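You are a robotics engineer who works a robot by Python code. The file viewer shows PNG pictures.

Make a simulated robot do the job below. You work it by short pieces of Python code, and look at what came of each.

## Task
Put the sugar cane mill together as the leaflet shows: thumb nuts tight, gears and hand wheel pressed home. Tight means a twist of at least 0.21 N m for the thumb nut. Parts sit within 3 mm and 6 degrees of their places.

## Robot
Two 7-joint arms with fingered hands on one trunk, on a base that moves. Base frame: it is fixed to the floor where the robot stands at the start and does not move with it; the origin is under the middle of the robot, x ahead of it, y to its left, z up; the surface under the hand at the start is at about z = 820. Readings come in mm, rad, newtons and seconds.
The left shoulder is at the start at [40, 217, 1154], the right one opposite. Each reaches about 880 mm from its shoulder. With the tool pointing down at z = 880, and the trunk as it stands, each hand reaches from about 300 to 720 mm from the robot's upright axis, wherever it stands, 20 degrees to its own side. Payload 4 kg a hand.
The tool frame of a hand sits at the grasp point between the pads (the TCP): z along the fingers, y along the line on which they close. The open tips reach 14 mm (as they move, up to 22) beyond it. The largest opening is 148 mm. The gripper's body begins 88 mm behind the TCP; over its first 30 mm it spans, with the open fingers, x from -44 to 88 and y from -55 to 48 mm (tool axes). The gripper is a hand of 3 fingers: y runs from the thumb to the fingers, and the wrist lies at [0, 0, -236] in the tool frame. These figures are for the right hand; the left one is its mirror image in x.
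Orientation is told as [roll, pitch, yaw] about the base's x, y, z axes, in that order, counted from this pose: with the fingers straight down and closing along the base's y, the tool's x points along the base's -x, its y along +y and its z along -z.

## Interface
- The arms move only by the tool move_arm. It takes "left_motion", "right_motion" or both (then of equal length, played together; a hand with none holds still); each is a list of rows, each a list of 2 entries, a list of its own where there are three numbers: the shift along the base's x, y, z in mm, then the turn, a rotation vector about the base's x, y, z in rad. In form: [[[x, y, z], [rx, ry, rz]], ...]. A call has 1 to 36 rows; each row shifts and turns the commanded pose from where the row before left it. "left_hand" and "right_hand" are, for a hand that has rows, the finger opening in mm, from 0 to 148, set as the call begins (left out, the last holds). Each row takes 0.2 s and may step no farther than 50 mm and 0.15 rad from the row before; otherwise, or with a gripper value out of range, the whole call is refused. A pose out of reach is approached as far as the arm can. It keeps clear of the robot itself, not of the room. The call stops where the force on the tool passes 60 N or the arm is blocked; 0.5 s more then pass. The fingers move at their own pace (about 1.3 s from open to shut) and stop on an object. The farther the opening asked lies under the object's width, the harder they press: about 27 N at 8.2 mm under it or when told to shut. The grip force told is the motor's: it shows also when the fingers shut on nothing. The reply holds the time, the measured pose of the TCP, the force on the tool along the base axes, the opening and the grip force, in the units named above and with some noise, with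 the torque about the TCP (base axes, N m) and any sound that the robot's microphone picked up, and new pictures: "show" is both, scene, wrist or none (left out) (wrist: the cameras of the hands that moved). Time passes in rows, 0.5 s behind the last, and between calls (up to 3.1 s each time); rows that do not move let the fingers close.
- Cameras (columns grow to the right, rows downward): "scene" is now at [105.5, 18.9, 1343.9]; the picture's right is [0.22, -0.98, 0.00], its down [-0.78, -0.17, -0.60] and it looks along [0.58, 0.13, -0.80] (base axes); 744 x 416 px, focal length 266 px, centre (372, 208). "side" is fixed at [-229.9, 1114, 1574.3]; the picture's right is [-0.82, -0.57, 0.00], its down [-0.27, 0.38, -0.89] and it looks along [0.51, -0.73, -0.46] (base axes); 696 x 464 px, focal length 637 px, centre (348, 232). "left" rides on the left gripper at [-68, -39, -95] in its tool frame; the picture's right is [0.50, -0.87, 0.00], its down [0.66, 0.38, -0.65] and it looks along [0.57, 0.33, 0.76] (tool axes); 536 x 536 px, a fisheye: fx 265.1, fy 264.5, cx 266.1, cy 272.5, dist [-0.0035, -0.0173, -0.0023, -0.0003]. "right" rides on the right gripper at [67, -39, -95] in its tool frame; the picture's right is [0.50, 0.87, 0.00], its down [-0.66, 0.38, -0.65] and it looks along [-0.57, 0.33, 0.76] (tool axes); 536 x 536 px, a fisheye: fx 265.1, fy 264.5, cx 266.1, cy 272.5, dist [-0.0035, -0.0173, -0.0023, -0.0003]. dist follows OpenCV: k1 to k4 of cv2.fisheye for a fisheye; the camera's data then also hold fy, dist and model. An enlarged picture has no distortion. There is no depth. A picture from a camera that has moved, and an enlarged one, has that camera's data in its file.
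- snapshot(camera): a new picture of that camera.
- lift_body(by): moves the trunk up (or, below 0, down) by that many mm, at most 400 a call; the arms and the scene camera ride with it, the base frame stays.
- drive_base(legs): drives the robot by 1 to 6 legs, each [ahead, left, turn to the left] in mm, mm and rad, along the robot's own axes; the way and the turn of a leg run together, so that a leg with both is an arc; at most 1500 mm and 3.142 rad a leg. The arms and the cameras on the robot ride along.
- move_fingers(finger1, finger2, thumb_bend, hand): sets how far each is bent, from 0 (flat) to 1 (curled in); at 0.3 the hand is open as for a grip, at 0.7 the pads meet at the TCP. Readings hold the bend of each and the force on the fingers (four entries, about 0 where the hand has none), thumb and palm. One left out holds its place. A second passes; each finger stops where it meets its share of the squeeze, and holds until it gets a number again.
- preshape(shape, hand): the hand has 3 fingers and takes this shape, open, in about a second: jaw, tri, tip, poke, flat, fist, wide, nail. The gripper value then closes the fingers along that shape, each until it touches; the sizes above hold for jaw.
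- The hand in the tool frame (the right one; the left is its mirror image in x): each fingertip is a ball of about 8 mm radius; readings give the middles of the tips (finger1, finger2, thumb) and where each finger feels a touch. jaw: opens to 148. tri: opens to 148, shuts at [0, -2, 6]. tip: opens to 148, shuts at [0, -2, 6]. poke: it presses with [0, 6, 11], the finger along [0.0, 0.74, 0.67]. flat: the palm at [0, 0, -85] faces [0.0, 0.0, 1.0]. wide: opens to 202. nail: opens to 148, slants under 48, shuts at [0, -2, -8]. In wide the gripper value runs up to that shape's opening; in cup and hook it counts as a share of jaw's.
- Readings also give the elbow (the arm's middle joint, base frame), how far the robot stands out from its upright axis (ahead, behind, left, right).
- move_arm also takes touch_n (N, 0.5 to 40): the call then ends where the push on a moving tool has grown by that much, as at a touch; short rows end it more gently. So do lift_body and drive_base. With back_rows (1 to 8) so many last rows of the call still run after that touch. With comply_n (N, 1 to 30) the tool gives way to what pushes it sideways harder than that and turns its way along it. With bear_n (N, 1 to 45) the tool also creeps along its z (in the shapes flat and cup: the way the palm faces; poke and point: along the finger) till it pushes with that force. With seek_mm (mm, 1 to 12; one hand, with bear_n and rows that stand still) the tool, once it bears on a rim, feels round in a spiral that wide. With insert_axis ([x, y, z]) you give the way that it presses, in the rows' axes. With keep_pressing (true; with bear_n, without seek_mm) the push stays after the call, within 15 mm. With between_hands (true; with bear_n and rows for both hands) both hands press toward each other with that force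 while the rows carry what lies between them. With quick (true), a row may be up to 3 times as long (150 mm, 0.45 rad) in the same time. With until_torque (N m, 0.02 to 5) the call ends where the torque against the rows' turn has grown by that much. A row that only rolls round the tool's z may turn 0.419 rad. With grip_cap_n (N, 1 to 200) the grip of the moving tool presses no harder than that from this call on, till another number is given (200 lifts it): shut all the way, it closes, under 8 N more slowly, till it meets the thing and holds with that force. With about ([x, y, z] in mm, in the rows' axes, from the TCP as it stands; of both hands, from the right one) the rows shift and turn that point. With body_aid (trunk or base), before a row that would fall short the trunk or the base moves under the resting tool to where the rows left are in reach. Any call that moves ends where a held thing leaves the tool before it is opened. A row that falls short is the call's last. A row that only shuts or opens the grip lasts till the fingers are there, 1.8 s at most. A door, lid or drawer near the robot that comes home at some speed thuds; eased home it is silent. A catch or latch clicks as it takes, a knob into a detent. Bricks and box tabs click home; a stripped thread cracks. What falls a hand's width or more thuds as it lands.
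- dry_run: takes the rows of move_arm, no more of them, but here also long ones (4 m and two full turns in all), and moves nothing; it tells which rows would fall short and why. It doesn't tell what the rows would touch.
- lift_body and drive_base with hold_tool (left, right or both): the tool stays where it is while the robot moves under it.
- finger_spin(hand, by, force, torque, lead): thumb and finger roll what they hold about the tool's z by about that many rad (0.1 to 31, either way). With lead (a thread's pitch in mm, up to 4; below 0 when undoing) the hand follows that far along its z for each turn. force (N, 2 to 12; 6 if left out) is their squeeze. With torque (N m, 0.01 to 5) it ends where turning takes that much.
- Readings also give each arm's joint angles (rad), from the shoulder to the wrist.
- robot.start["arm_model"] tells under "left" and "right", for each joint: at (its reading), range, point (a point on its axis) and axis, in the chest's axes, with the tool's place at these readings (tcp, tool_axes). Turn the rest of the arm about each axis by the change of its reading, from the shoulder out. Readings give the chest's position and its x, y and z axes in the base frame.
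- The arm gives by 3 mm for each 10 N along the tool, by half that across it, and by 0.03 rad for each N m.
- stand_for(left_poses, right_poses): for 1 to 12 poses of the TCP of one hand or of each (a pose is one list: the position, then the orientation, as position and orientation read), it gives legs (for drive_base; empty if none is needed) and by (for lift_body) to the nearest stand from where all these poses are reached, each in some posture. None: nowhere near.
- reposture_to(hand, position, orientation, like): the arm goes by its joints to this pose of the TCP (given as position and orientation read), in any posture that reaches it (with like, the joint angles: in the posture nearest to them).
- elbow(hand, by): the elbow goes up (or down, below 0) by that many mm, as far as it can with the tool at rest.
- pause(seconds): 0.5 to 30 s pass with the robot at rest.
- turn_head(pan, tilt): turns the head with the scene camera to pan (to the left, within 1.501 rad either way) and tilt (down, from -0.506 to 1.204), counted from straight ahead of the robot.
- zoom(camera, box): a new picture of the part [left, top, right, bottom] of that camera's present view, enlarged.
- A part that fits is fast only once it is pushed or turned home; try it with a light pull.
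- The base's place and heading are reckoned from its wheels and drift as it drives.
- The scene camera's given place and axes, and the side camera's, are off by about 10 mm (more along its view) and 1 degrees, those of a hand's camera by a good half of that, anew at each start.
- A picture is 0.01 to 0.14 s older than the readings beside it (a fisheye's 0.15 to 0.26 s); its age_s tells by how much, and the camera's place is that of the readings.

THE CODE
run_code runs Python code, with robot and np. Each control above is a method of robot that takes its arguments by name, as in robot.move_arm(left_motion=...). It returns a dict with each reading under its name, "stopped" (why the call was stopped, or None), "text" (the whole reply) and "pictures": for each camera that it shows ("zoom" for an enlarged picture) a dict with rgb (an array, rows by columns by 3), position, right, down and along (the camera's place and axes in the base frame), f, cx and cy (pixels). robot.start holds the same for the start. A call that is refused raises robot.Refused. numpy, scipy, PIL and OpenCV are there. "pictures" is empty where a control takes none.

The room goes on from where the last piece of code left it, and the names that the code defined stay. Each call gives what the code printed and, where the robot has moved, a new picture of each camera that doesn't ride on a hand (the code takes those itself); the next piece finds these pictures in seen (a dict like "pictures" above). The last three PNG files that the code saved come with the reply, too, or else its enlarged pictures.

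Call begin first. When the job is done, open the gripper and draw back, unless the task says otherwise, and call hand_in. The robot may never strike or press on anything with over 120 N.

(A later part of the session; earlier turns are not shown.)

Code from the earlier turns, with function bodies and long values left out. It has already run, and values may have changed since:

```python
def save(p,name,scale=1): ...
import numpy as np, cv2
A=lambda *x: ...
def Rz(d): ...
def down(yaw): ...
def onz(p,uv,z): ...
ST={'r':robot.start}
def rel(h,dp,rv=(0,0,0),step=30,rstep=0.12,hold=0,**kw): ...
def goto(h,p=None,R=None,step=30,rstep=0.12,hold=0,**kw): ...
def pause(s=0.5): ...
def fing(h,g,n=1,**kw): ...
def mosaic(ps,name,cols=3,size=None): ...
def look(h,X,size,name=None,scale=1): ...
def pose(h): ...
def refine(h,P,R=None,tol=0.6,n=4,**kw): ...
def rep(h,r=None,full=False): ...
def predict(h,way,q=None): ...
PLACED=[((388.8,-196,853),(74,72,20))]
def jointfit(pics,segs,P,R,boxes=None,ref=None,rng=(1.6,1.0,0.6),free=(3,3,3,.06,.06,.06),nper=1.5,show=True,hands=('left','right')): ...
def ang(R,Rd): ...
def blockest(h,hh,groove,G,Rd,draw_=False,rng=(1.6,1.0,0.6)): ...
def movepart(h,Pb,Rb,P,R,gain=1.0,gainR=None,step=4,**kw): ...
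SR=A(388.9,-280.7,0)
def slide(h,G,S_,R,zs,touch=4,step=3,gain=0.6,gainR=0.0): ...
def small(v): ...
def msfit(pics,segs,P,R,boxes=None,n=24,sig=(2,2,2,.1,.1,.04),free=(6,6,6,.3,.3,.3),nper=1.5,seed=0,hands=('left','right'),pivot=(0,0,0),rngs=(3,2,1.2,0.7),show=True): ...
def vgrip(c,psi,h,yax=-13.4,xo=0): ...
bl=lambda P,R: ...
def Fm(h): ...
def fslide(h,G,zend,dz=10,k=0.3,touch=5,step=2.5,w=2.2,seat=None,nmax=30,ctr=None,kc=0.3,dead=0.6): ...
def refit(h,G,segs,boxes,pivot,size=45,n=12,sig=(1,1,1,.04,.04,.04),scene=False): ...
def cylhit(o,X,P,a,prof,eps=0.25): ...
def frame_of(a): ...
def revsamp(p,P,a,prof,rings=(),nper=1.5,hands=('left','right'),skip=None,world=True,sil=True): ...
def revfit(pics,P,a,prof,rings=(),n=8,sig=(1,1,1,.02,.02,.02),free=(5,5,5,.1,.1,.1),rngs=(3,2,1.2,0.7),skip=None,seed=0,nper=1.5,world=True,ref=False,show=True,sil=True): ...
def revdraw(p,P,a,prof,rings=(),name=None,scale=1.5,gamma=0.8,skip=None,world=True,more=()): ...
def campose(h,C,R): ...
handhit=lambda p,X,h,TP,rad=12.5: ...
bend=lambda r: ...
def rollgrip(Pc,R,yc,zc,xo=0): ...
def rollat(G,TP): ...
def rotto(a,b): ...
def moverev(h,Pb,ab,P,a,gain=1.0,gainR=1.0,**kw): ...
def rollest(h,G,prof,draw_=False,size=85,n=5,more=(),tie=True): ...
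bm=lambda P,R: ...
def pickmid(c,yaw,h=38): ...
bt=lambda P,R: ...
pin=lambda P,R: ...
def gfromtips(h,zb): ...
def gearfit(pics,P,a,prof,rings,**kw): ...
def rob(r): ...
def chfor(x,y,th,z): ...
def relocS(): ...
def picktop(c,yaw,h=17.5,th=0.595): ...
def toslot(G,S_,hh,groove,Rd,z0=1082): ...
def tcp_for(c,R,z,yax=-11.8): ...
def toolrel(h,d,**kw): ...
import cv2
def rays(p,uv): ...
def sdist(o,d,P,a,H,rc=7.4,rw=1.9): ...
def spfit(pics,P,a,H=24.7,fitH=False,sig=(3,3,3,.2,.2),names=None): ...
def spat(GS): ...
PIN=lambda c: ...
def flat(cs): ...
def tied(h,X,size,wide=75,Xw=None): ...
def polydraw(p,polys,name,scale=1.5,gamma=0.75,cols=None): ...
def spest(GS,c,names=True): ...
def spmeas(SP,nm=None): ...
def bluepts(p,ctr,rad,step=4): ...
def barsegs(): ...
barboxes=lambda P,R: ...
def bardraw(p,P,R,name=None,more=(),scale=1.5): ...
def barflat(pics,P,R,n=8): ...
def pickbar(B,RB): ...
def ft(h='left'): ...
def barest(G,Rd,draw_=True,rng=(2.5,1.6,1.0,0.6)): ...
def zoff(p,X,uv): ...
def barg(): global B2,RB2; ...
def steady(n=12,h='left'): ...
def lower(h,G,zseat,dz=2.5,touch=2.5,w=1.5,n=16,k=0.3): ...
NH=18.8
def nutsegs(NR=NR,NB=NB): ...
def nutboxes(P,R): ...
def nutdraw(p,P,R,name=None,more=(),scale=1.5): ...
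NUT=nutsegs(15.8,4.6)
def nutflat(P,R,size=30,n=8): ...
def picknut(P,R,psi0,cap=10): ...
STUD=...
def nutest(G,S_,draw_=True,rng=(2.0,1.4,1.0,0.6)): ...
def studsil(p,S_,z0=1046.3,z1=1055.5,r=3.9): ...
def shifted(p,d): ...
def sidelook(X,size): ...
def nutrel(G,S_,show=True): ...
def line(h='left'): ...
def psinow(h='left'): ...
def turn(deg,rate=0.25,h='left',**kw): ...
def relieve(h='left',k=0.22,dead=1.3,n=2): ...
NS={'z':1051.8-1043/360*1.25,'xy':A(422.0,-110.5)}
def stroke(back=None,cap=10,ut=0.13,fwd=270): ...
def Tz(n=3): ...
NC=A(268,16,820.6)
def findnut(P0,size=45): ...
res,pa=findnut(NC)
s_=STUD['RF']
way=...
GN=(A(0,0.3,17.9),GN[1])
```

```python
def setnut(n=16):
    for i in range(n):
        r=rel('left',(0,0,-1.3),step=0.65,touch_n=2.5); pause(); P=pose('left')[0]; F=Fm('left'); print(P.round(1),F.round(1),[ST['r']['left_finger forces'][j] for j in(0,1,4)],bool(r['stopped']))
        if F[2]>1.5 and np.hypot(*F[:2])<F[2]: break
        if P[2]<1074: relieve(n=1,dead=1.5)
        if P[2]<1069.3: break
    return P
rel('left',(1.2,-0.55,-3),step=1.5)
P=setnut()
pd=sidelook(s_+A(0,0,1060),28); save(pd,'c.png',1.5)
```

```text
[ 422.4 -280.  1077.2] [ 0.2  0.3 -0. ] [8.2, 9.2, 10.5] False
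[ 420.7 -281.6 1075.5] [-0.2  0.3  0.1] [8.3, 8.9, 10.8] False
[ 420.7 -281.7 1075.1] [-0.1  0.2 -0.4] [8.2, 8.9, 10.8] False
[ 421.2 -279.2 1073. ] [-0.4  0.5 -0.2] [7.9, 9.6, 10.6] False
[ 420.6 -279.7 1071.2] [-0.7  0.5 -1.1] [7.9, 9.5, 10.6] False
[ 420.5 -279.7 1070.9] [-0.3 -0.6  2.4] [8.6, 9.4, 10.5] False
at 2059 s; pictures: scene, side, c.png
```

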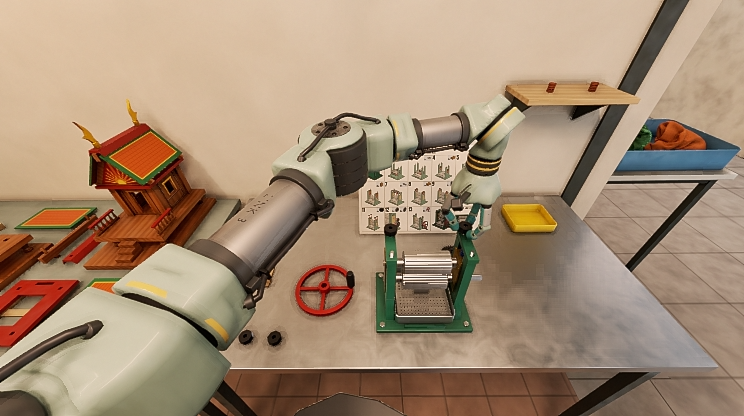

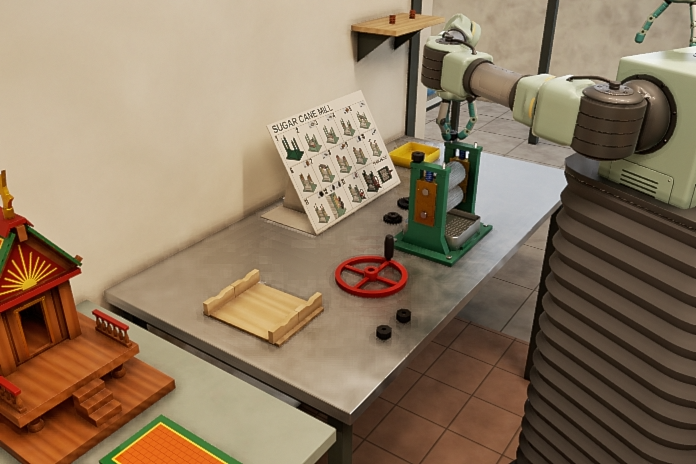

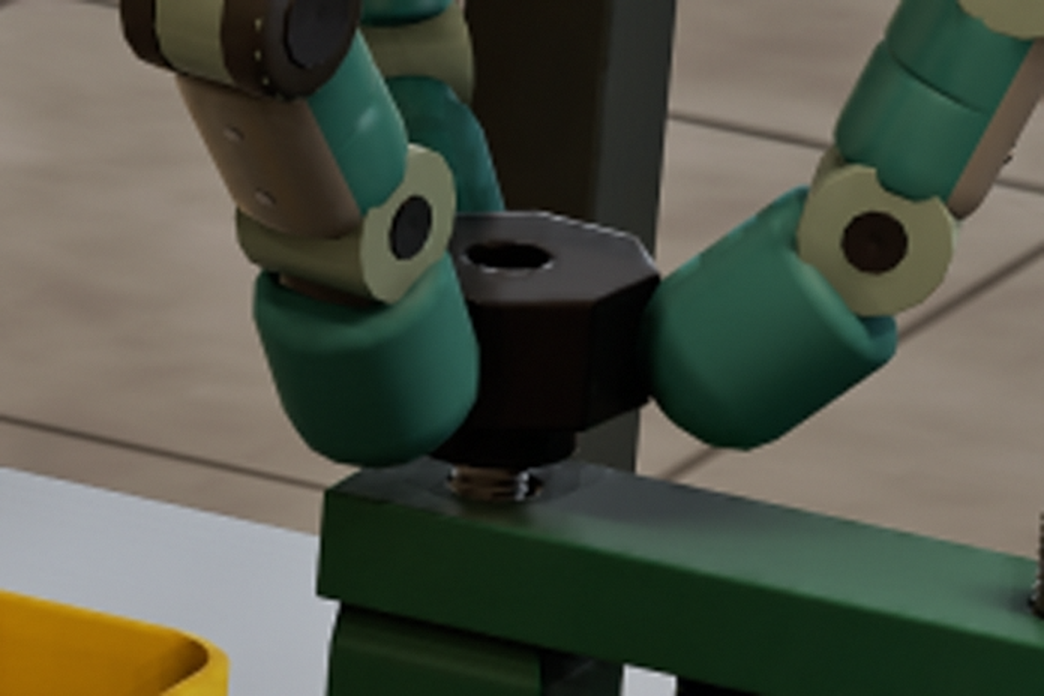

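```python
def rundown(gz):
    P=pose('left')[0]; NS['z']=P[2]-gz; NS['xy']=P[:2].copy(); NS['tot']=0
    p1=psinow(); r=turn(-((p1+90)%360),rate=0.2,bear_n=3,until_torque=0.15); line()
    d=(p1-psinow())%360; NS['z']-=d/360*1.25; tot=d
    if r['stopped']: print('early stop',d); return tot
    for i in range(7):
        z0=NS['z']; r=stroke(); tot+=(z0-NS['z'])/1.25*360
        if r['stopped']: break
    print('total',tot); return tot
def tighten(goal=0.32,n=16):
    fing('left',15,n=2,grip_cap_n=18); pause(); line()
    for i in range(n):
        r=turn(-4,rate=0.04); t=Tz(2)
        if t>goal-0.05: t=(t+2*Tz(4))/3
        print(round(psinow(),1),round(t,3),[ST['r']['left_finger forces'][j] for j in(0,1,4)],Fm('left').round(1),[ST['r'][k] for k in ST['r'] if 'sound' in k])
        if t>goal or ST['r']['left_joint angles'][6]<-2.85: break
        if i%3==2: relieve(n=1,dead=3)
    return t
tot=rundown(17.9)
pd=sidelook(s_+A(0,0,1060),28); save(pd,'c.png',1.5)
```

```text
[ 419.9 -280.8 1069.2] psi -90.0 F [ 1.9 -3.8  2.1] T [-0.01, 0.02, 0.03] [9.2, 9.8, 10.0] q7 -2.361  
   [ 420.9 -280.  1070.6] psi 179.0 F [-0.6 -0.4 -0.3] T [-0.02, -0.03, -0.02] [5.1, 4.9, 4.3] q7 2.278  
   [ 420.8 -280.6 1068.6] psi -90.0 F [ 1.9 -5.1  1.4] T [-0.07, -0.03, 0.03] [8.8, 8.2, 7.2] q7 -2.344  
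   turned 270 nut z 1051.2
   [ 421.8 -279.7 1068. ] psi 180.0 F [0.6 0.1 0.2] T [-0.07, -0.01, 0.0] [4.5, 6.4, 5.7] q7 2.313  
   [ 420.9 -281.8 1068.3] psi -90.0 F [ 2.9 -2.7  1.5] T [0.01, -0.03, 0.02] [7.4, 9.9, 8.4] q7 -2.363  
   turned 270 nut z 1050.2
   [ 420.2 -280.1 1069. ] psi 180.0 F [-1.   1.3 -0.2] T [-0.02, 0.03, -0.06] [8.9, 9.1, 9.9] q7 2.318  
   [ 419.4 -280.7 1066.1] psi -91.0 F [ 1.  -2.8  1.1] T [0.0, 0.0, 0.03] [9.2, 10.6, 9.8] q7 -2.36  
   turned 270 nut z 1049.3
   [ 420.6 -278.1 1070.1] psi 180.0 F [ 1.2 -1.   0.3] T [-0.04, -0.06, -0.06] [5.9, 8.3, 5.5] q7 2.323  
   [ 420.  -280.4 1067.9] psi -91.0 F [ 0.  -6.6  0.3] T [-0.03, 0.0, -0.01] [9.7, 10.3, 9.6] q7 -2.354  
   turned 270 nut z 1048.3
   [ 419.9 -279.3 1065.8] psi 180.0 F [-0.8 -0.5 -2.8] T [0.0, 0.0, 0.0] [7.2, 7.9, 6.7] q7 2.334  
   >> stopped in row 14 (left hand): the torque grew by the amount asked; the commanded pose is now the measured one
   [ 423.1 -279.5 1065.3] psi 22.0 F [ 2.2 -0.3  0.3] T [0.01, -0.01, 0.1] [7.1, 8.0, 9.0] q7 -0.417 stopped in row 14 (left hand): the torque grew by the amount asked; the commanded pose is now the measured one 
   turned 158 nut z 1047.8
total 1498.9148878416993
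at 2134 s; pictures: scene, side, c.png
```

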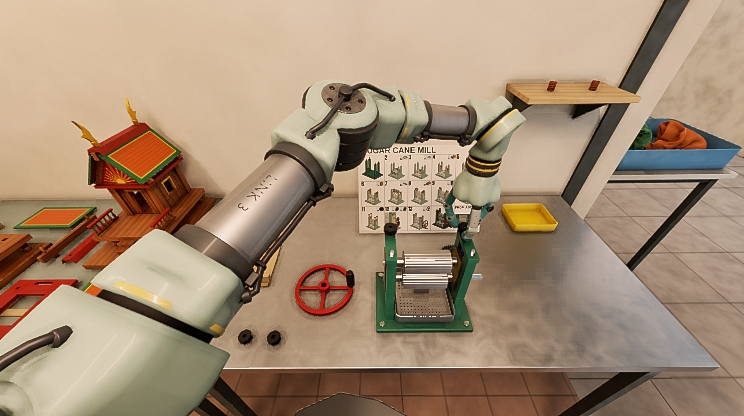

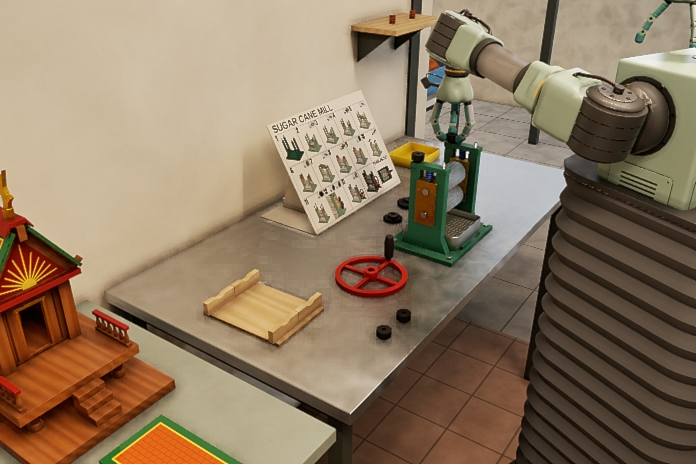

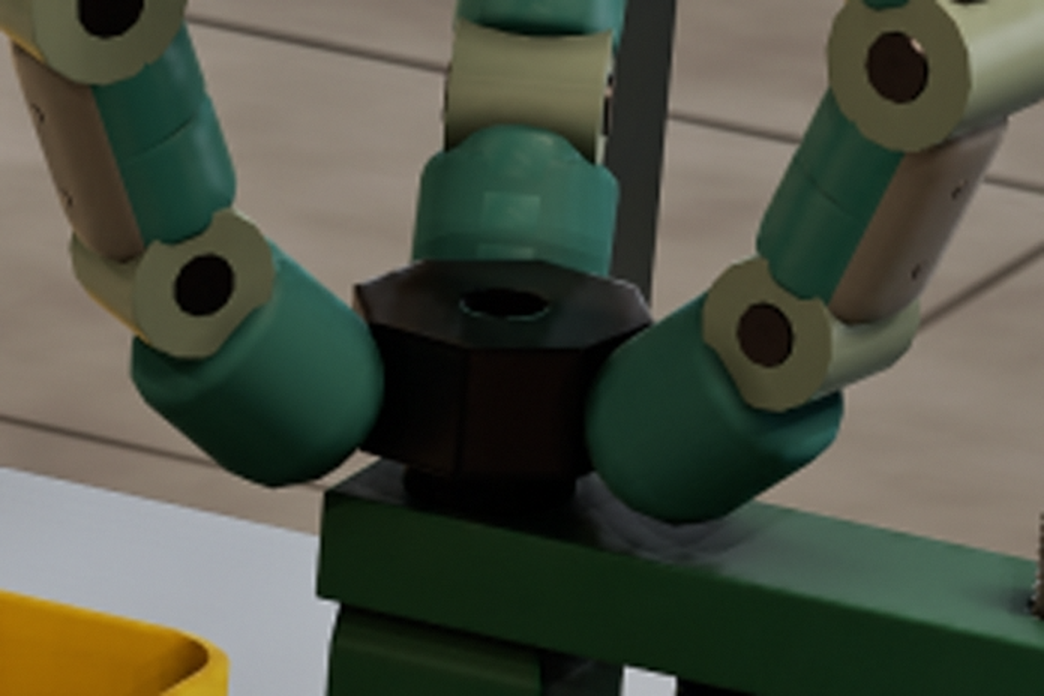

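```python
t=tighten(0.315); print(ST['r']['left_touch'])
fing('left',46,n=2,grip_cap_n=10); print('free',Tz(3))
rel('left',(0,0,60),step=10); pause()
pd=sidelook(s_+A(0,0,1055),28); save(pd,'c.png',1.5)
PLACED.append(((421.6,-280.7,1057),(13,13,7)))
NB_=A(279,172,820.6)
way=[(A(400,-150,1140),down(40)),(A(330,80,1100),down(60)),(A(281,172,930),down(80)),(A(281,172,839),down(80))]
predict('left',way)
for p_,R_ in way[:3]: goto('left',p_,R_,step=22,rstep=0.12)
fing('left',60); pause(); rep('left')
res,pa=findnut(NB_)
mosaic([dict(pa,rgb=np.array(nutdraw(pa,o[0],o[1],None,scale=1))) for o in res],'a.png',cols=2)
```

```text
[ 423.2 -279.5 1065. ] psi 22.0 F [ 2.2 -1.3  0.2] T [0.02, -0.03, 0.05] [13.4, 15.5, 15.3] q7 -0.415  
18.3 0.17 [13.3, 17.1, 16.7] [ 3.3 -0.3  0.3] []
14.5 0.22 [12.8, 17.4, 17.4] [ 2.3 -0.9  0. ] []
10.1 0.225 [13.6, 16.9, 17.3] [ 2.5 -0.   0.5] []
6.3 0.255 [13.4, 17.8, 17.8] [ 2.7 -1.   1.1] []
2.0 0.26 [13.3, 17.2, 18.6] [ 3.  -2.3  0.3] []
-1.9 0.29 [12.6, 17.1, 19.0] [ 3.1 -3.1 -0.2] []
-5.7 0.32 [12.4, 17.8, 18.7] [ 1.4 -2.2 -0.3] []
[[-10.3, 7.0, 4.8], [14.4, 7.8, 5.4], [2.2, -15.6, 5.2]]
free 0.0033333333333333335
   -> [ 400. -150. 1140.] q [ 2.    0.49 -1.97  1.54 -1.7   1.69 -0.01] elb [ 321.  116. 1409.] err 0.000 (150, 'palm', 'mill')
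   -> [ 330.   80. 1100.] q [ 2.18  1.16 -2.12  2.18 -1.91  1.74  0.32] elb [ 249.  346. 1364.] err 0.000 (154, 'palm', 'mill')
   -> [281. 172. 930.] q [ 1.85  1.45 -2.33  2.29 -2.28  1.41  0.75] elb [ 192.  412. 1278.] err 0.000 (187, 'cam', 'cradle')
   -> [281. 172. 839.] q [ 1.57  1.29 -2.39  2.14 -2.37  1.06  1.01] elb [ 233.  377. 1258.] err 0.000 (102, 'cam', 'table')
   !! off [ 1.57 -5.55  0.9 ] [-0.04 -0.31  0.03]
   !! off [-0.46  3.82  0.8 ] [-0.23  0.33  0.09]
left pos [281.3 168.3 929.2] z [0.006, 0.004, -1.0] x [-0.18 -0.98 -0.  ] F [-0.02, -0.17, -0.33] T [-0.05, 0.02, 0.01] gap 61.2 grip 0.1 stop: None
[([285.6, 176.7, 820.4], np.float64(-12.3), ''), ([284.1, 176.6, 820.6], np.float64(21.7), ''), ([284.1, 176.6, 820.6], np.float64(21.7), ''), ([282.0, 173.4, 821.7], np.float64(23.8), '')]
at 2172 s; pictures: scene, side, c.png, a.png
```

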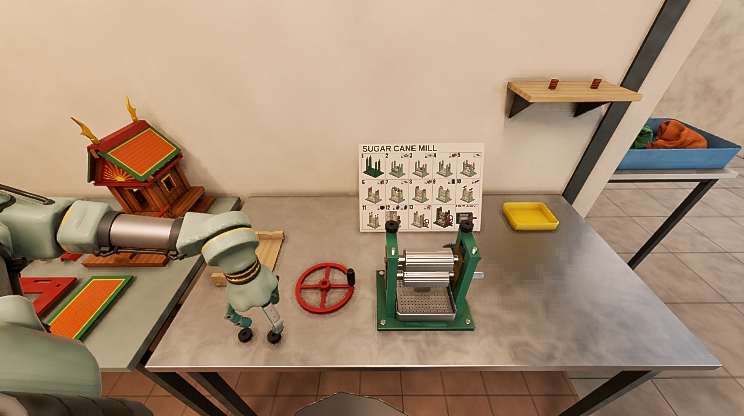

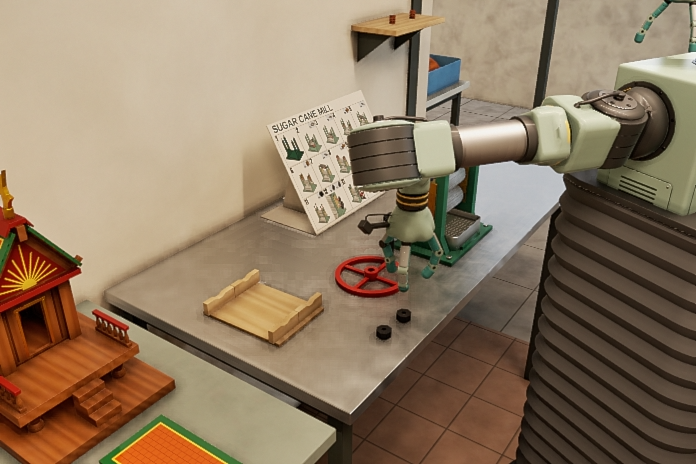

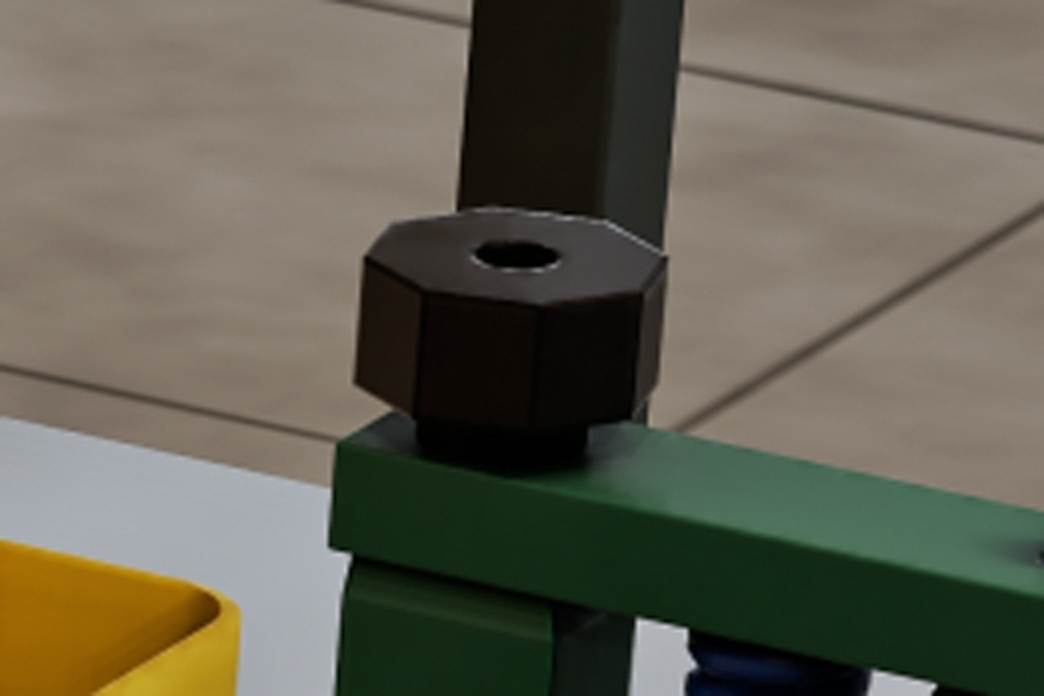

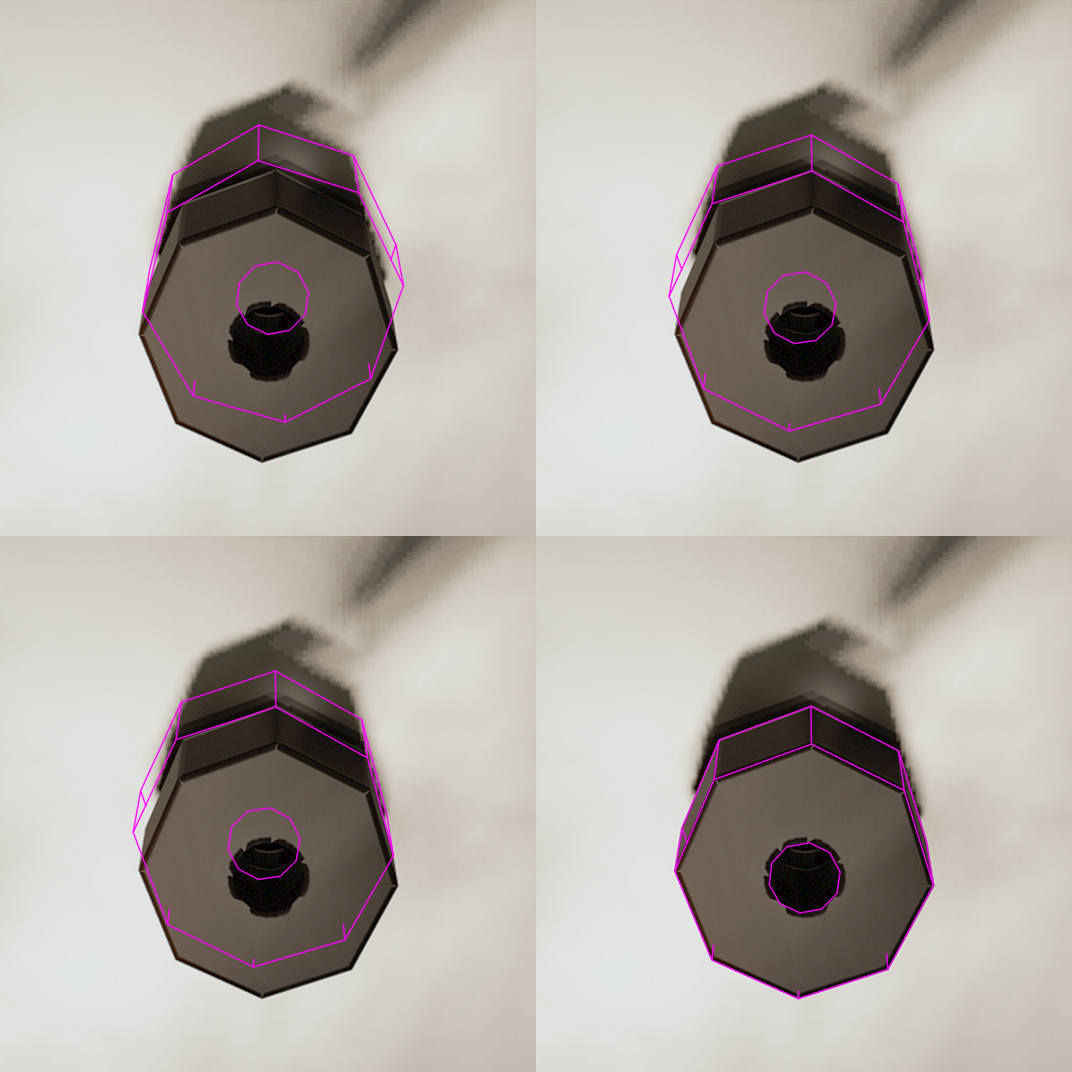

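```python
fing('left',52)
GN=picknut(res[3][0],res[3][1],113)
s_=STUD['RN']
way=[(A(283,170,1000),down(113)),(A(310,20,1130),down(125)),(A(350,-200,1140),down(150)),(s_+A(0,0,1110),down(170)),(s_+A(0,0,1070),down(180)),(s_+A(0,0,1065),down(30)),(s_+A(0,0,1065),down(-90))]
predict('left',way)
ff=ST['r']['left_finger forces']
if min(ff[0],ff[1],ff[4])>5:
    for p_,R_ in way[:4]: goto('left',p_,R_,step=20,rstep=0.1)
    refine('left',s_+A(0,0,1082),down(170)); ft()
    out=nutrel(GN,s_); rep('left')
```

```text
refine 3 [ 0.36  0.56 -0.24] [ 0.07  0.16 -0.32]
  msfit [0.57, 0.57, 0.57, 0.57, 0.57] d [ 0.58 -0.26  0.85] [0.   0.   0.56]
  msfit [0.58, 0.58, 0.58, 0.58, 0.58] d [-0.    0.16  1.3 ] [0.   0.   0.22]
g [ 0.83 -1.35 19.09]
  msfit [0.6, 0.6, 0.6, 0.6, 0.6] d [-0.75 -0.66  1.06] [ 0.   0.  -1.8]
g [ 0.74  1.51 19.64]
   [[-18.2, 9.9, 4.5], [17.8, 10.8, 4.7], [0.3, -20.1, 4.3]] [7.3, 7.3, 8.1] 10.0 [-0.   0.2  0.2]
   [[-18.2, 9.9, 4.5], [17.8, 10.8, 4.7], [0.3, -20.1, 4.3]] [7.3, 7.3, 8.0] 9.8 [-0.3  0.1  0.3]
   [[-18.2, 9.9, 4.5], [17.8, 10.8, 4.7], [0.3, -20.1, 4.3]] [7.3, 7.3, 8.1] 9.8 [-0.3  0.   0.1]
   [[-18.2, 9.1, 4.4], [18.5, 10.2, 4.7], [-0.2, -20.8, 4.7]] [7.8, 7.5, 9.0] 10.2 [ 0.3 -0.2 -0.3]
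   [[-18.2, 9.1, 4.4], [18.5, 10.2, 4.7], [-0.2, -20.8, 4.7]] [7.8, 7.5, 9.1] 10.4 [ 0.   0.3 -0. ]
   [[-18.0, 10.4, 4.7], [18.5, 10.2, 4.7], [-0.2, -20.8, 4.7]] [7.3, 7.5, 9.2] 9.8 [-0.   0.  -0.4]
   [[-18.0, 10.4, 4.7], [18.5, 10.2, 4.7], [-0.2, -20.8, 4.7]] [7.3, 7.5, 9.1] 10.0 [ 0.1 -0.3 -0.2]
   [[-18.0, 10.4, 4.7], [18.5, 10.2, 4.7], [-0.2, -20.8, 4.7]] [7.3, 7.5, 9.2] 9.9 [ 0.3 -0.  -0.4]
left pos [283.5 173.  851.4] z [-0.005, -0.0, -1.0] x [ 0.4  -0.92 -0.  ] F [0.27, -0.03, -0.35] T [-0.01, 0.03, 0.01] gap 30.0 grip 9.9 stop: None
   tips [[-18.0, 10.4, 4.7], [18.5, 10.2, 4.7], [-0.2, -20.8, 4.7]] ff [7.3, 7.5, 9.2, 0.1] bend [0.64, 0.63, 0.62] touch [[-13.7, 6.1, 5.1], [13.8, 5.6, 5.4], [-0.5, -15.4, 4.8]] 
   q [1.471, 1.361, -2.176, 2.178, -2.365, 1.203, 1.471] elb [ 217.  396. 1243.]
  msfit [0.64, 0.64, 0.64, 0.64, 0.64] d [0.62 0.66 2.03] [1.49 1.4  0.83]
(array([-0.76, -0.67, 17.7 ]), array([[ 0.  , -1.  ,  0.03],
       [-1.  , -0.  , -0.01],
       [ 0.01, -0.03, -1.  ]]))
   -> [ 283.  170. 1000.] q [ 1.85  1.51 -2.    2.35 -2.21  1.74  1.14] elb [ 176.  425. 1272.] err 0.000 (143, 'cam', 'table')
   -> [ 310.   20. 1130.] q [ 2.    1.01 -1.77  2.18 -1.92  1.92  1.57] elb [ 284.  298. 1356.] err 0.000 (195, 'palm', 'mill')
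   -> [ 350. -200. 1140.] q [ 1.87  0.39 -1.69  1.57 -1.91  1.9   2.03] elb [ 327.   78. 1369.] err 0.000 (160, 'palm', 'mill')
   -> [ 356. -281. 1110.] q [ 1.78  0.17 -1.68  1.27 -1.96  1.89  2.32] elb [ 314.   -5. 1343.] err 0.000 (133, 'palm', 'mill')
   -> [ 356. -281. 1070.] q [ 1.7   0.18 -1.68  1.3  -2.01  1.85  2.53] elb [ 320.   -4. 1314.] err 0.000 (93, 'palm', 'mill')
   -> [ 356. -281. 1065.] q [ 1.79  0.16 -1.86  1.3  -1.79  1.66 -0.03] elb [ 313.   -8. 1342.] err 0.000 (88, 'cam', 'mill')
   -> [ 356. -281. 1065.] q [ 1.84  0.14 -1.94  1.3  -1.69  1.59 -2.11] elb [ 309.  -11. 1356.] err 0.000 (88, 'palm', 'mill')
   !! off [ 2.97 -2.55  0.3 ] [-0.18 -0.09 -0.38]
   refine 3 [0.5  0.71 0.13] [-0.1   0.1  -0.12]
   [[-17.7, 9.1, 5.1], [19.3, 9.8, 5.0], [-0.2, -20.8, 4.7]] [6.8, 6.9, 9.2] 9.9 [ 0.2 -0.  -0.4]
   left n [-0.62 -0.78] px/mm 12.8 nut [ 355.2 -280.6 1064. ]
   scene n [-0.48 -0.88] px/mm 11.3 nut [ 356.2 -280.9 1063.7]
   side n [-0.92 -0.39] px/mm 10.0 nut [ 356.9 -281.  1062.7]
left pos [ 355.8 -281.8 1082.5] z [0.002, -0.004, -1.0] x [ 0.98 -0.18  0.  ] F [0.01, 0.02, -0.21] T [0.04, 0.0, -0.02] gap 29.0 grip 10.0 stop: None
at 2208 s; pictures: scene, side, a.png, b.png, c.png
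```

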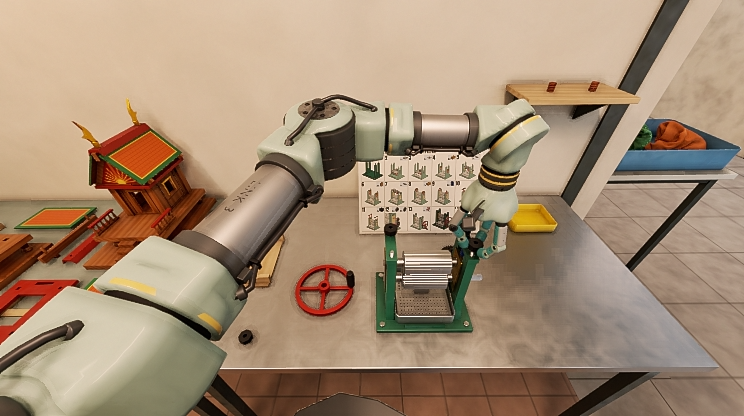

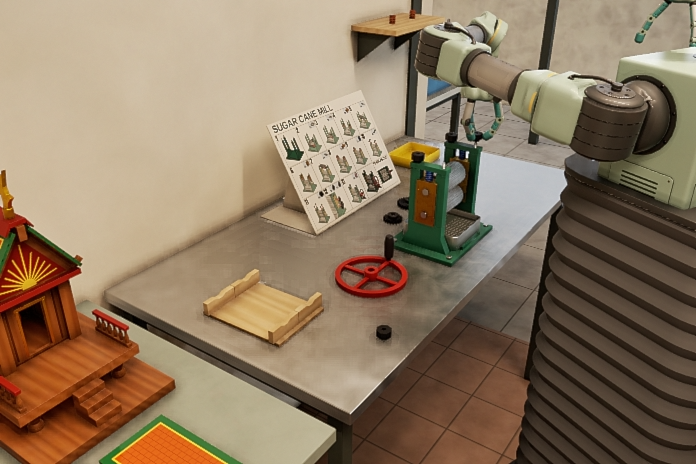

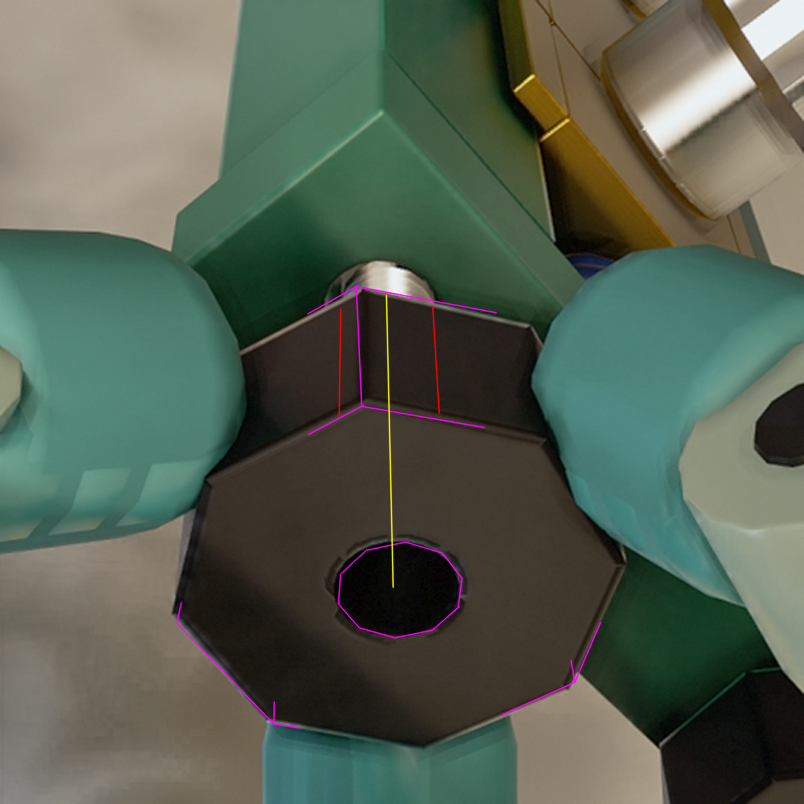

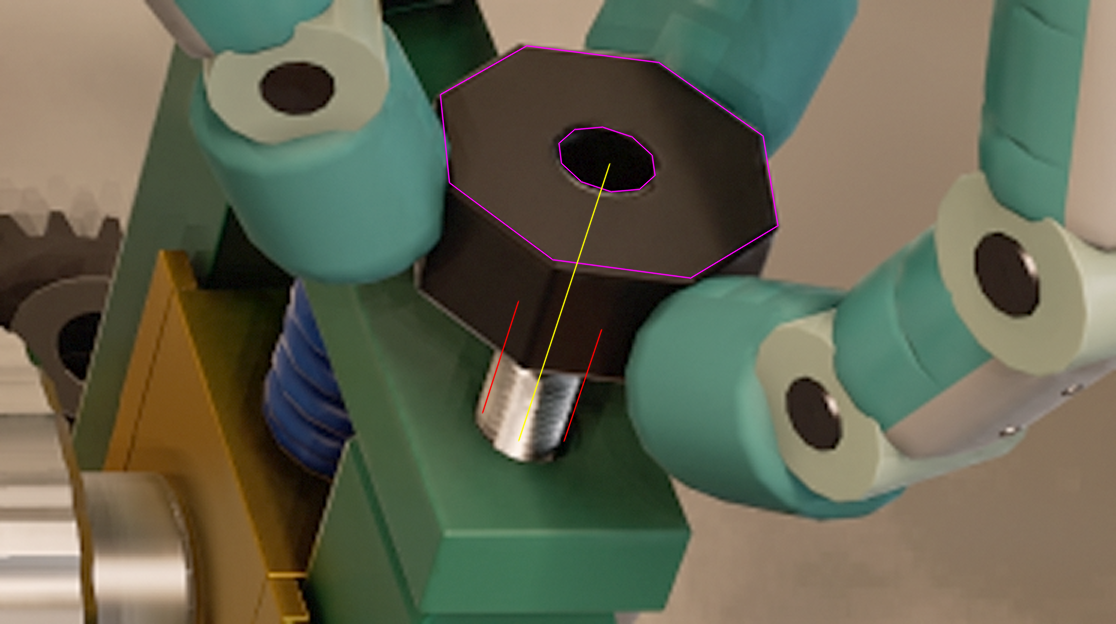

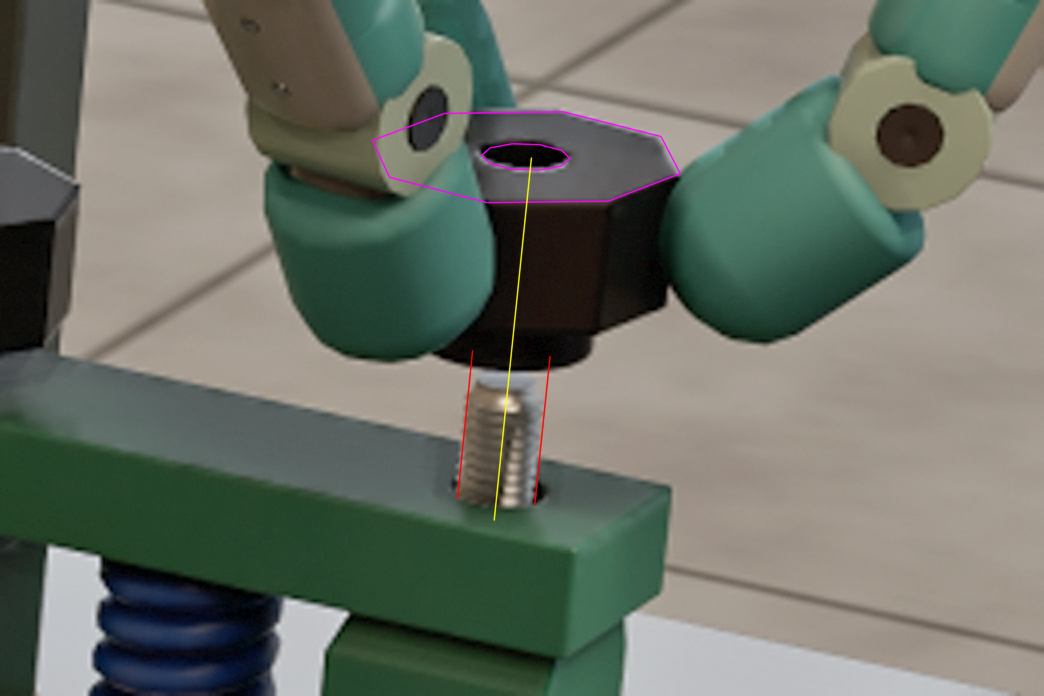

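```python
def stroke(back=None,cap=10,ut=0.13,fwd=270):
    fing('left',41,n=1); pause()
    P=pose('left')[0]; zt=NS['z']+19.6
    rel('left',(0,0,zt-P[2]+0.5))
    p0=psinow(); 
    if back is None: back=45*np.floor(((200-p0)%360)/45)
    r=turn(back,rate=0.4); pause()
    P=pose('left')[0]; d=A(NS['xy'][0]-P[0],NS['xy'][1]-P[1],zt-P[2]); d[np.abs(d)<0.9]=0
    if np.abs(d).max()>0: rel('left',d)
    fing('left',15,n=2,grip_cap_n=cap); pause(); relieve(); p1=psinow()
    r=turn(-fwd,rate=0.22,bear_n=1.5,until_torque=ut); line()
    d=(p1-psinow())%360; NS['z']-=d/360*1.25
    return r
rel('left',(0,0.3,-3),step=1.5)
P=setnut()
if P[2]<1072.5:
    tot=rundown(17.9)
pd=sidelook(s_+A(0,0,1060),28); save(pd,'c.png',1.5)
```

```text
[ 356.4 -281.  1076.6] [-0.3 -0.2  0.5] [6.9, 6.7, 9.4] False
[ 356.1 -281.3 1076.1] [-0.6  1.1  1.8] [7.0, 6.6, 10.4] False
at 2211 s; pictures: scene, side, c.png
```

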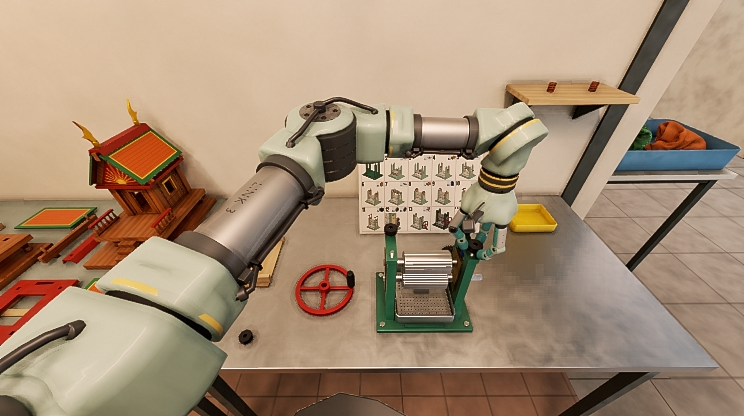

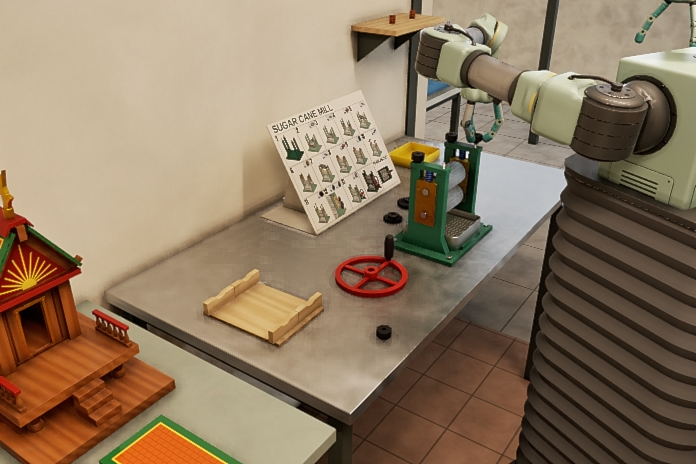

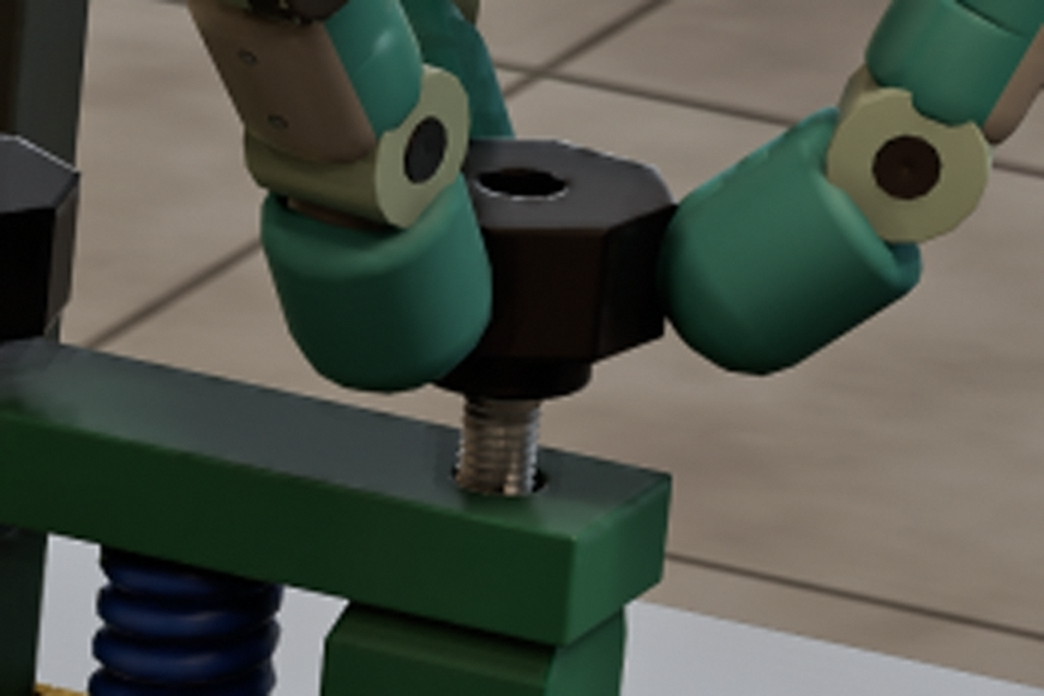

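```python
def setnut(n=16):
    for i in range(n):
        r=rel('left',(0,0,-1.3),step=0.65,touch_n=2.5); pause(); P=pose('left')[0]; F=Fm('left'); print(P.round(1),F.round(1),[ST['r']['left_finger forces'][j] for j in(0,1,4)],bool(r['stopped']))
        L=np.hypot(*F[:2])
        if P[2]>1072.6:
            if F[2]>1.2 and L>0.7: rel('left',(0.7*F[0]/L,0.7*F[1]/L,0.4)); pause()
            elif F[2]>3: break
            else: relieve(n=1,dead=1.5)
        else:
            if F[2]>1.5 and L<F[2]: break
            relieve(n=1,dead=1.5)
            if P[2]<1069.3: break
    return P
rel('left',(-0.35,0.7,0.3))
P=setnut()
if P[2]<1072.5:
    tot=rundown(17.9)
pd=sidelook(s_+A(0,0,1060),28); save(pd,'c.png',1.5)
```

```text
[ 355.3 -280.6 1074.4] [-0.3  0.2 -0.2] [7.0, 7.2, 10.2] False
[ 355.4 -280.9 1072.3] [-0.3 -0.3 -0.3] [7.0, 7.3, 10.2] False
[ 356.2 -280.4 1073. ] [-2.3 -0.8  0.4] [8.0, 7.1, 9.5] False
   >> stopped in row 2 (left hand): the force on the tool changed by as much as was asked; the commanded pose now lies on the row's line, as far along as the tool got
[ 355.  -281.  1069.6] [-2.6 -1.7 -0.5] [8.1, 7.1, 9.3] True
[ 354.8 -281.  1069.3] [-1.1 -1.1  2.5] [7.7, 7.7, 10.0] False
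   [ 357.  -280.5 1069.4] psi -90.0 F [ 1.8 -0.3  1.4] T [0.01, 0.0, 0.05] [7.9, 7.9, 8.9] q7 -2.077  
   [ 357.6 -280.8 1067.8] psi -90.0 F [ 3.  -0.8  2.3] T [0.0, 0.0, 0.04] [9.6, 11.1, 12.1] q7 -2.061  
   [ 355.7 -280.1 1065.5] psi -90.0 F [ 2.9 -0.6  1.8] T [0.0, 0.03, 0.01] [9.0, 9.4, 9.7] q7 -2.059  
   [ 357.9 -280.3 1063. ] psi -90.0 F [-0.   4.2  1.6] T [0.04, 0.02, 0.04] [7.2, 6.1, 10.0] q7 -2.077  
   [ 354.9 -281.4 1063.9] psi -90.0 F [ 0.5 -2.3  0.1] T [-0.03, 0.05, 0.02] [6.3, 5.6, 6.1] q7 -2.058  
   >> stopped in row 16 (left hand): the torque grew by the amount asked; the commanded pose is now the measured one
   [ 354.9 -281.2 1062.9] psi -5.0 F [-2.   0.1  0.4] T [0.0, -0.02, 0.14] [10.2, 8.6, 5.3] q7 -0.593 stopped in row 16 (left hand): the torque grew by the amount asked; the commanded pose is now the measured one 
total 1524.823197500925
at 2297 s; pictures: scene, side, c.png
```

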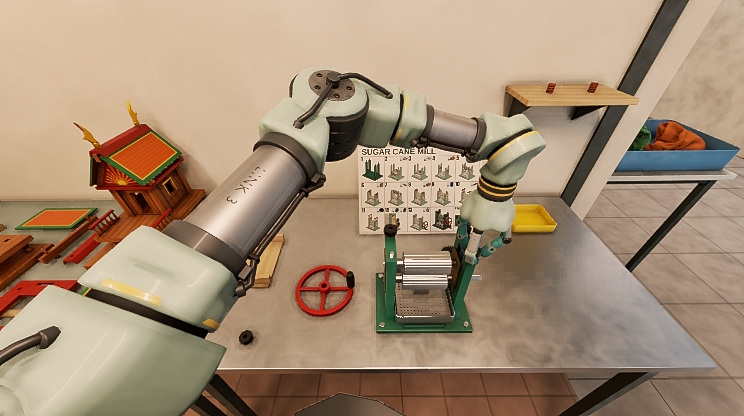

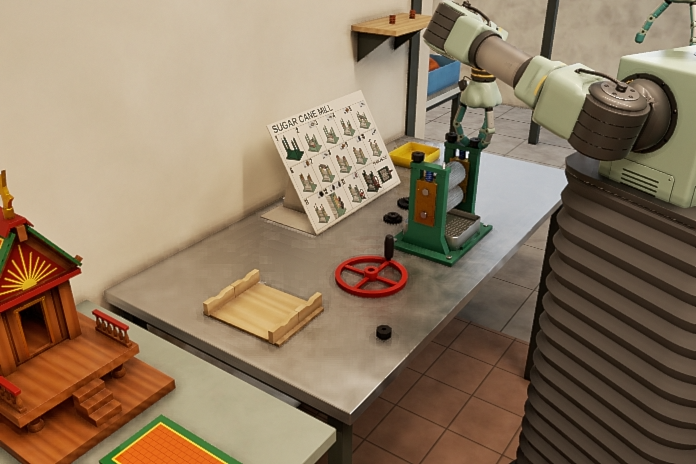

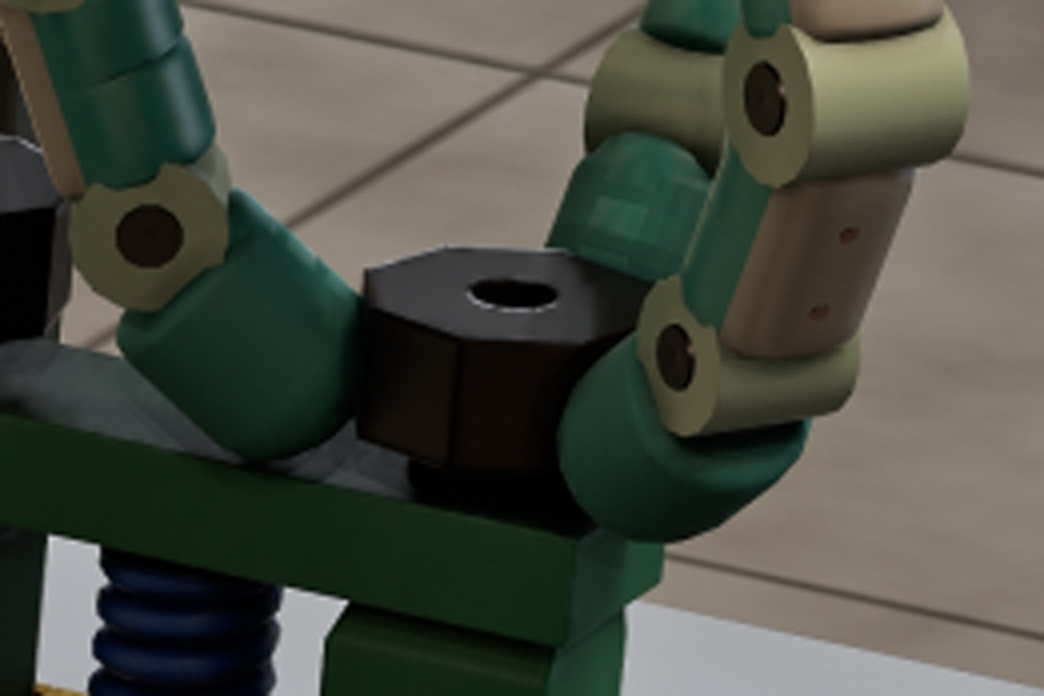

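```python
def regrip_high(z=1066.0,dpsi=0):
    fing('left',41,n=1); pause(); rel('left',(0,0,z-pose('left')[0][2])); 
    if dpsi: turn(dpsi,rate=0.3)
    pause(); P=pose('left')[0]
    if abs(P[2]-z)>1: rel('left',(0,0,z-P[2]))
    fing('left',15,n=2,grip_cap_n=10); pause(); relieve()
regrip_high(1066.0,90)
t=tighten(0.315); print(ST['r']['left_touch'])
fing('left',42,n=2,grip_cap_n=10); print('free',Tz(3))
rel('left',(0,0,65),step=10); pause()
pd=sidelook(SR+A(0,0,1050),42); save(pd,'c.png',1.5)
PLACED.append(((356.2,-280.7,1057),(13,13,7)))
NA_=A(284,244,820.6)
way=[(A(360,-150,1140),down(60)),(A(330,120,1100),down(70)),(A(284,244,930),down(80)),(A(284,244,839),down(80))]
predict('left',way)
for p_,R_ in way[:3]: goto('left',p_,R_,step=22,rstep=0.12)
fing('left',56); pause(); rep('left')
res,pa=findnut(NA_)
mosaic([dict(pa,rgb=np.array(nutdraw(pa,o[0],o[1],None,scale=1))) for o in res],'a.png',cols=2)
```

```text
[ 355.8 -281.6 1066.5] psi 85.0 F [-0.2 -0.9  0.1] T [0.02, 0.06, 0.02] [13.8, 12.1, 12.6] q7 0.969  
81.2 0.135 [15.0, 13.6, 13.6] [-0.3  0.   0.3] []
77.5 0.19 [17.4, 13.6, 13.2] [-0.6  2.1 -0.1] []
73.1 0.235 [17.7, 14.9, 12.8] [-2.8  0.  -0.2] []
69.4 0.25 [17.3, 15.1, 13.6] [-1.  -0.3 -1.2] []
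65.4 0.277 [17.1, 14.6, 13.6] [-1.  -0.5  0.2] []
61.4 0.288 [17.8, 13.9, 13.1] [-2.1  0.   0.1] []
57.4 0.318 [17.9, 13.8, 13.4] [-2.8 -0.2  0.1] []
[[-13.7, 7.0, 4.2], [13.2, 7.9, 4.2], [-1.1, -15.0, 5.0]]
free -0.006666666666666667
   -> [ 360. -150. 1140.] q [ 2.01  0.5  -1.94  1.7  -1.7   1.66  0.5 ] elb [ 319.  123. 1415.] err 0.000 (157, 'palm', 'mill')
   -> [ 330.  120. 1100.] q [ 2.26  1.27 -2.19  2.19 -1.96  1.8   0.37] elb [ 223.  378. 1352.] err 0.000 (155, 'palm', 'mill')
   -> [284. 244. 930.] q [ 2.06  1.71 -2.44  2.21 -2.31  1.55  0.37] elb [ 117.  452. 1248.] err 0.000 (187, 'cam', 'cradle')
   -> [284. 244. 839.] q [ 1.73  1.47 -2.55  2.05 -2.28  1.    0.73] elb [ 181.  419. 1266.] err 0.001 (102, 'cam', 'table')
left pos [285.  245.1 930.3] z [-0.001, -0.001, -1.0] x [-0.17 -0.98  0.  ] F [0.03, -0.05, 0.01] T [0.0, 0.0, -0.02] gap 54.9 grip 0.1 stop: None
[([287.9, 247.0, 820.5], np.float64(-11.2), ''), ([285.0, 243.6, 820.8], np.float64(13.2), ''), ([285.2, 244.1, 822.0], np.float64(28.0), ''), ([285.2, 244.1, 822.0], np.float64(28.0), '')]
at 2341 s; pictures: scene, side, c.png, a.png
```

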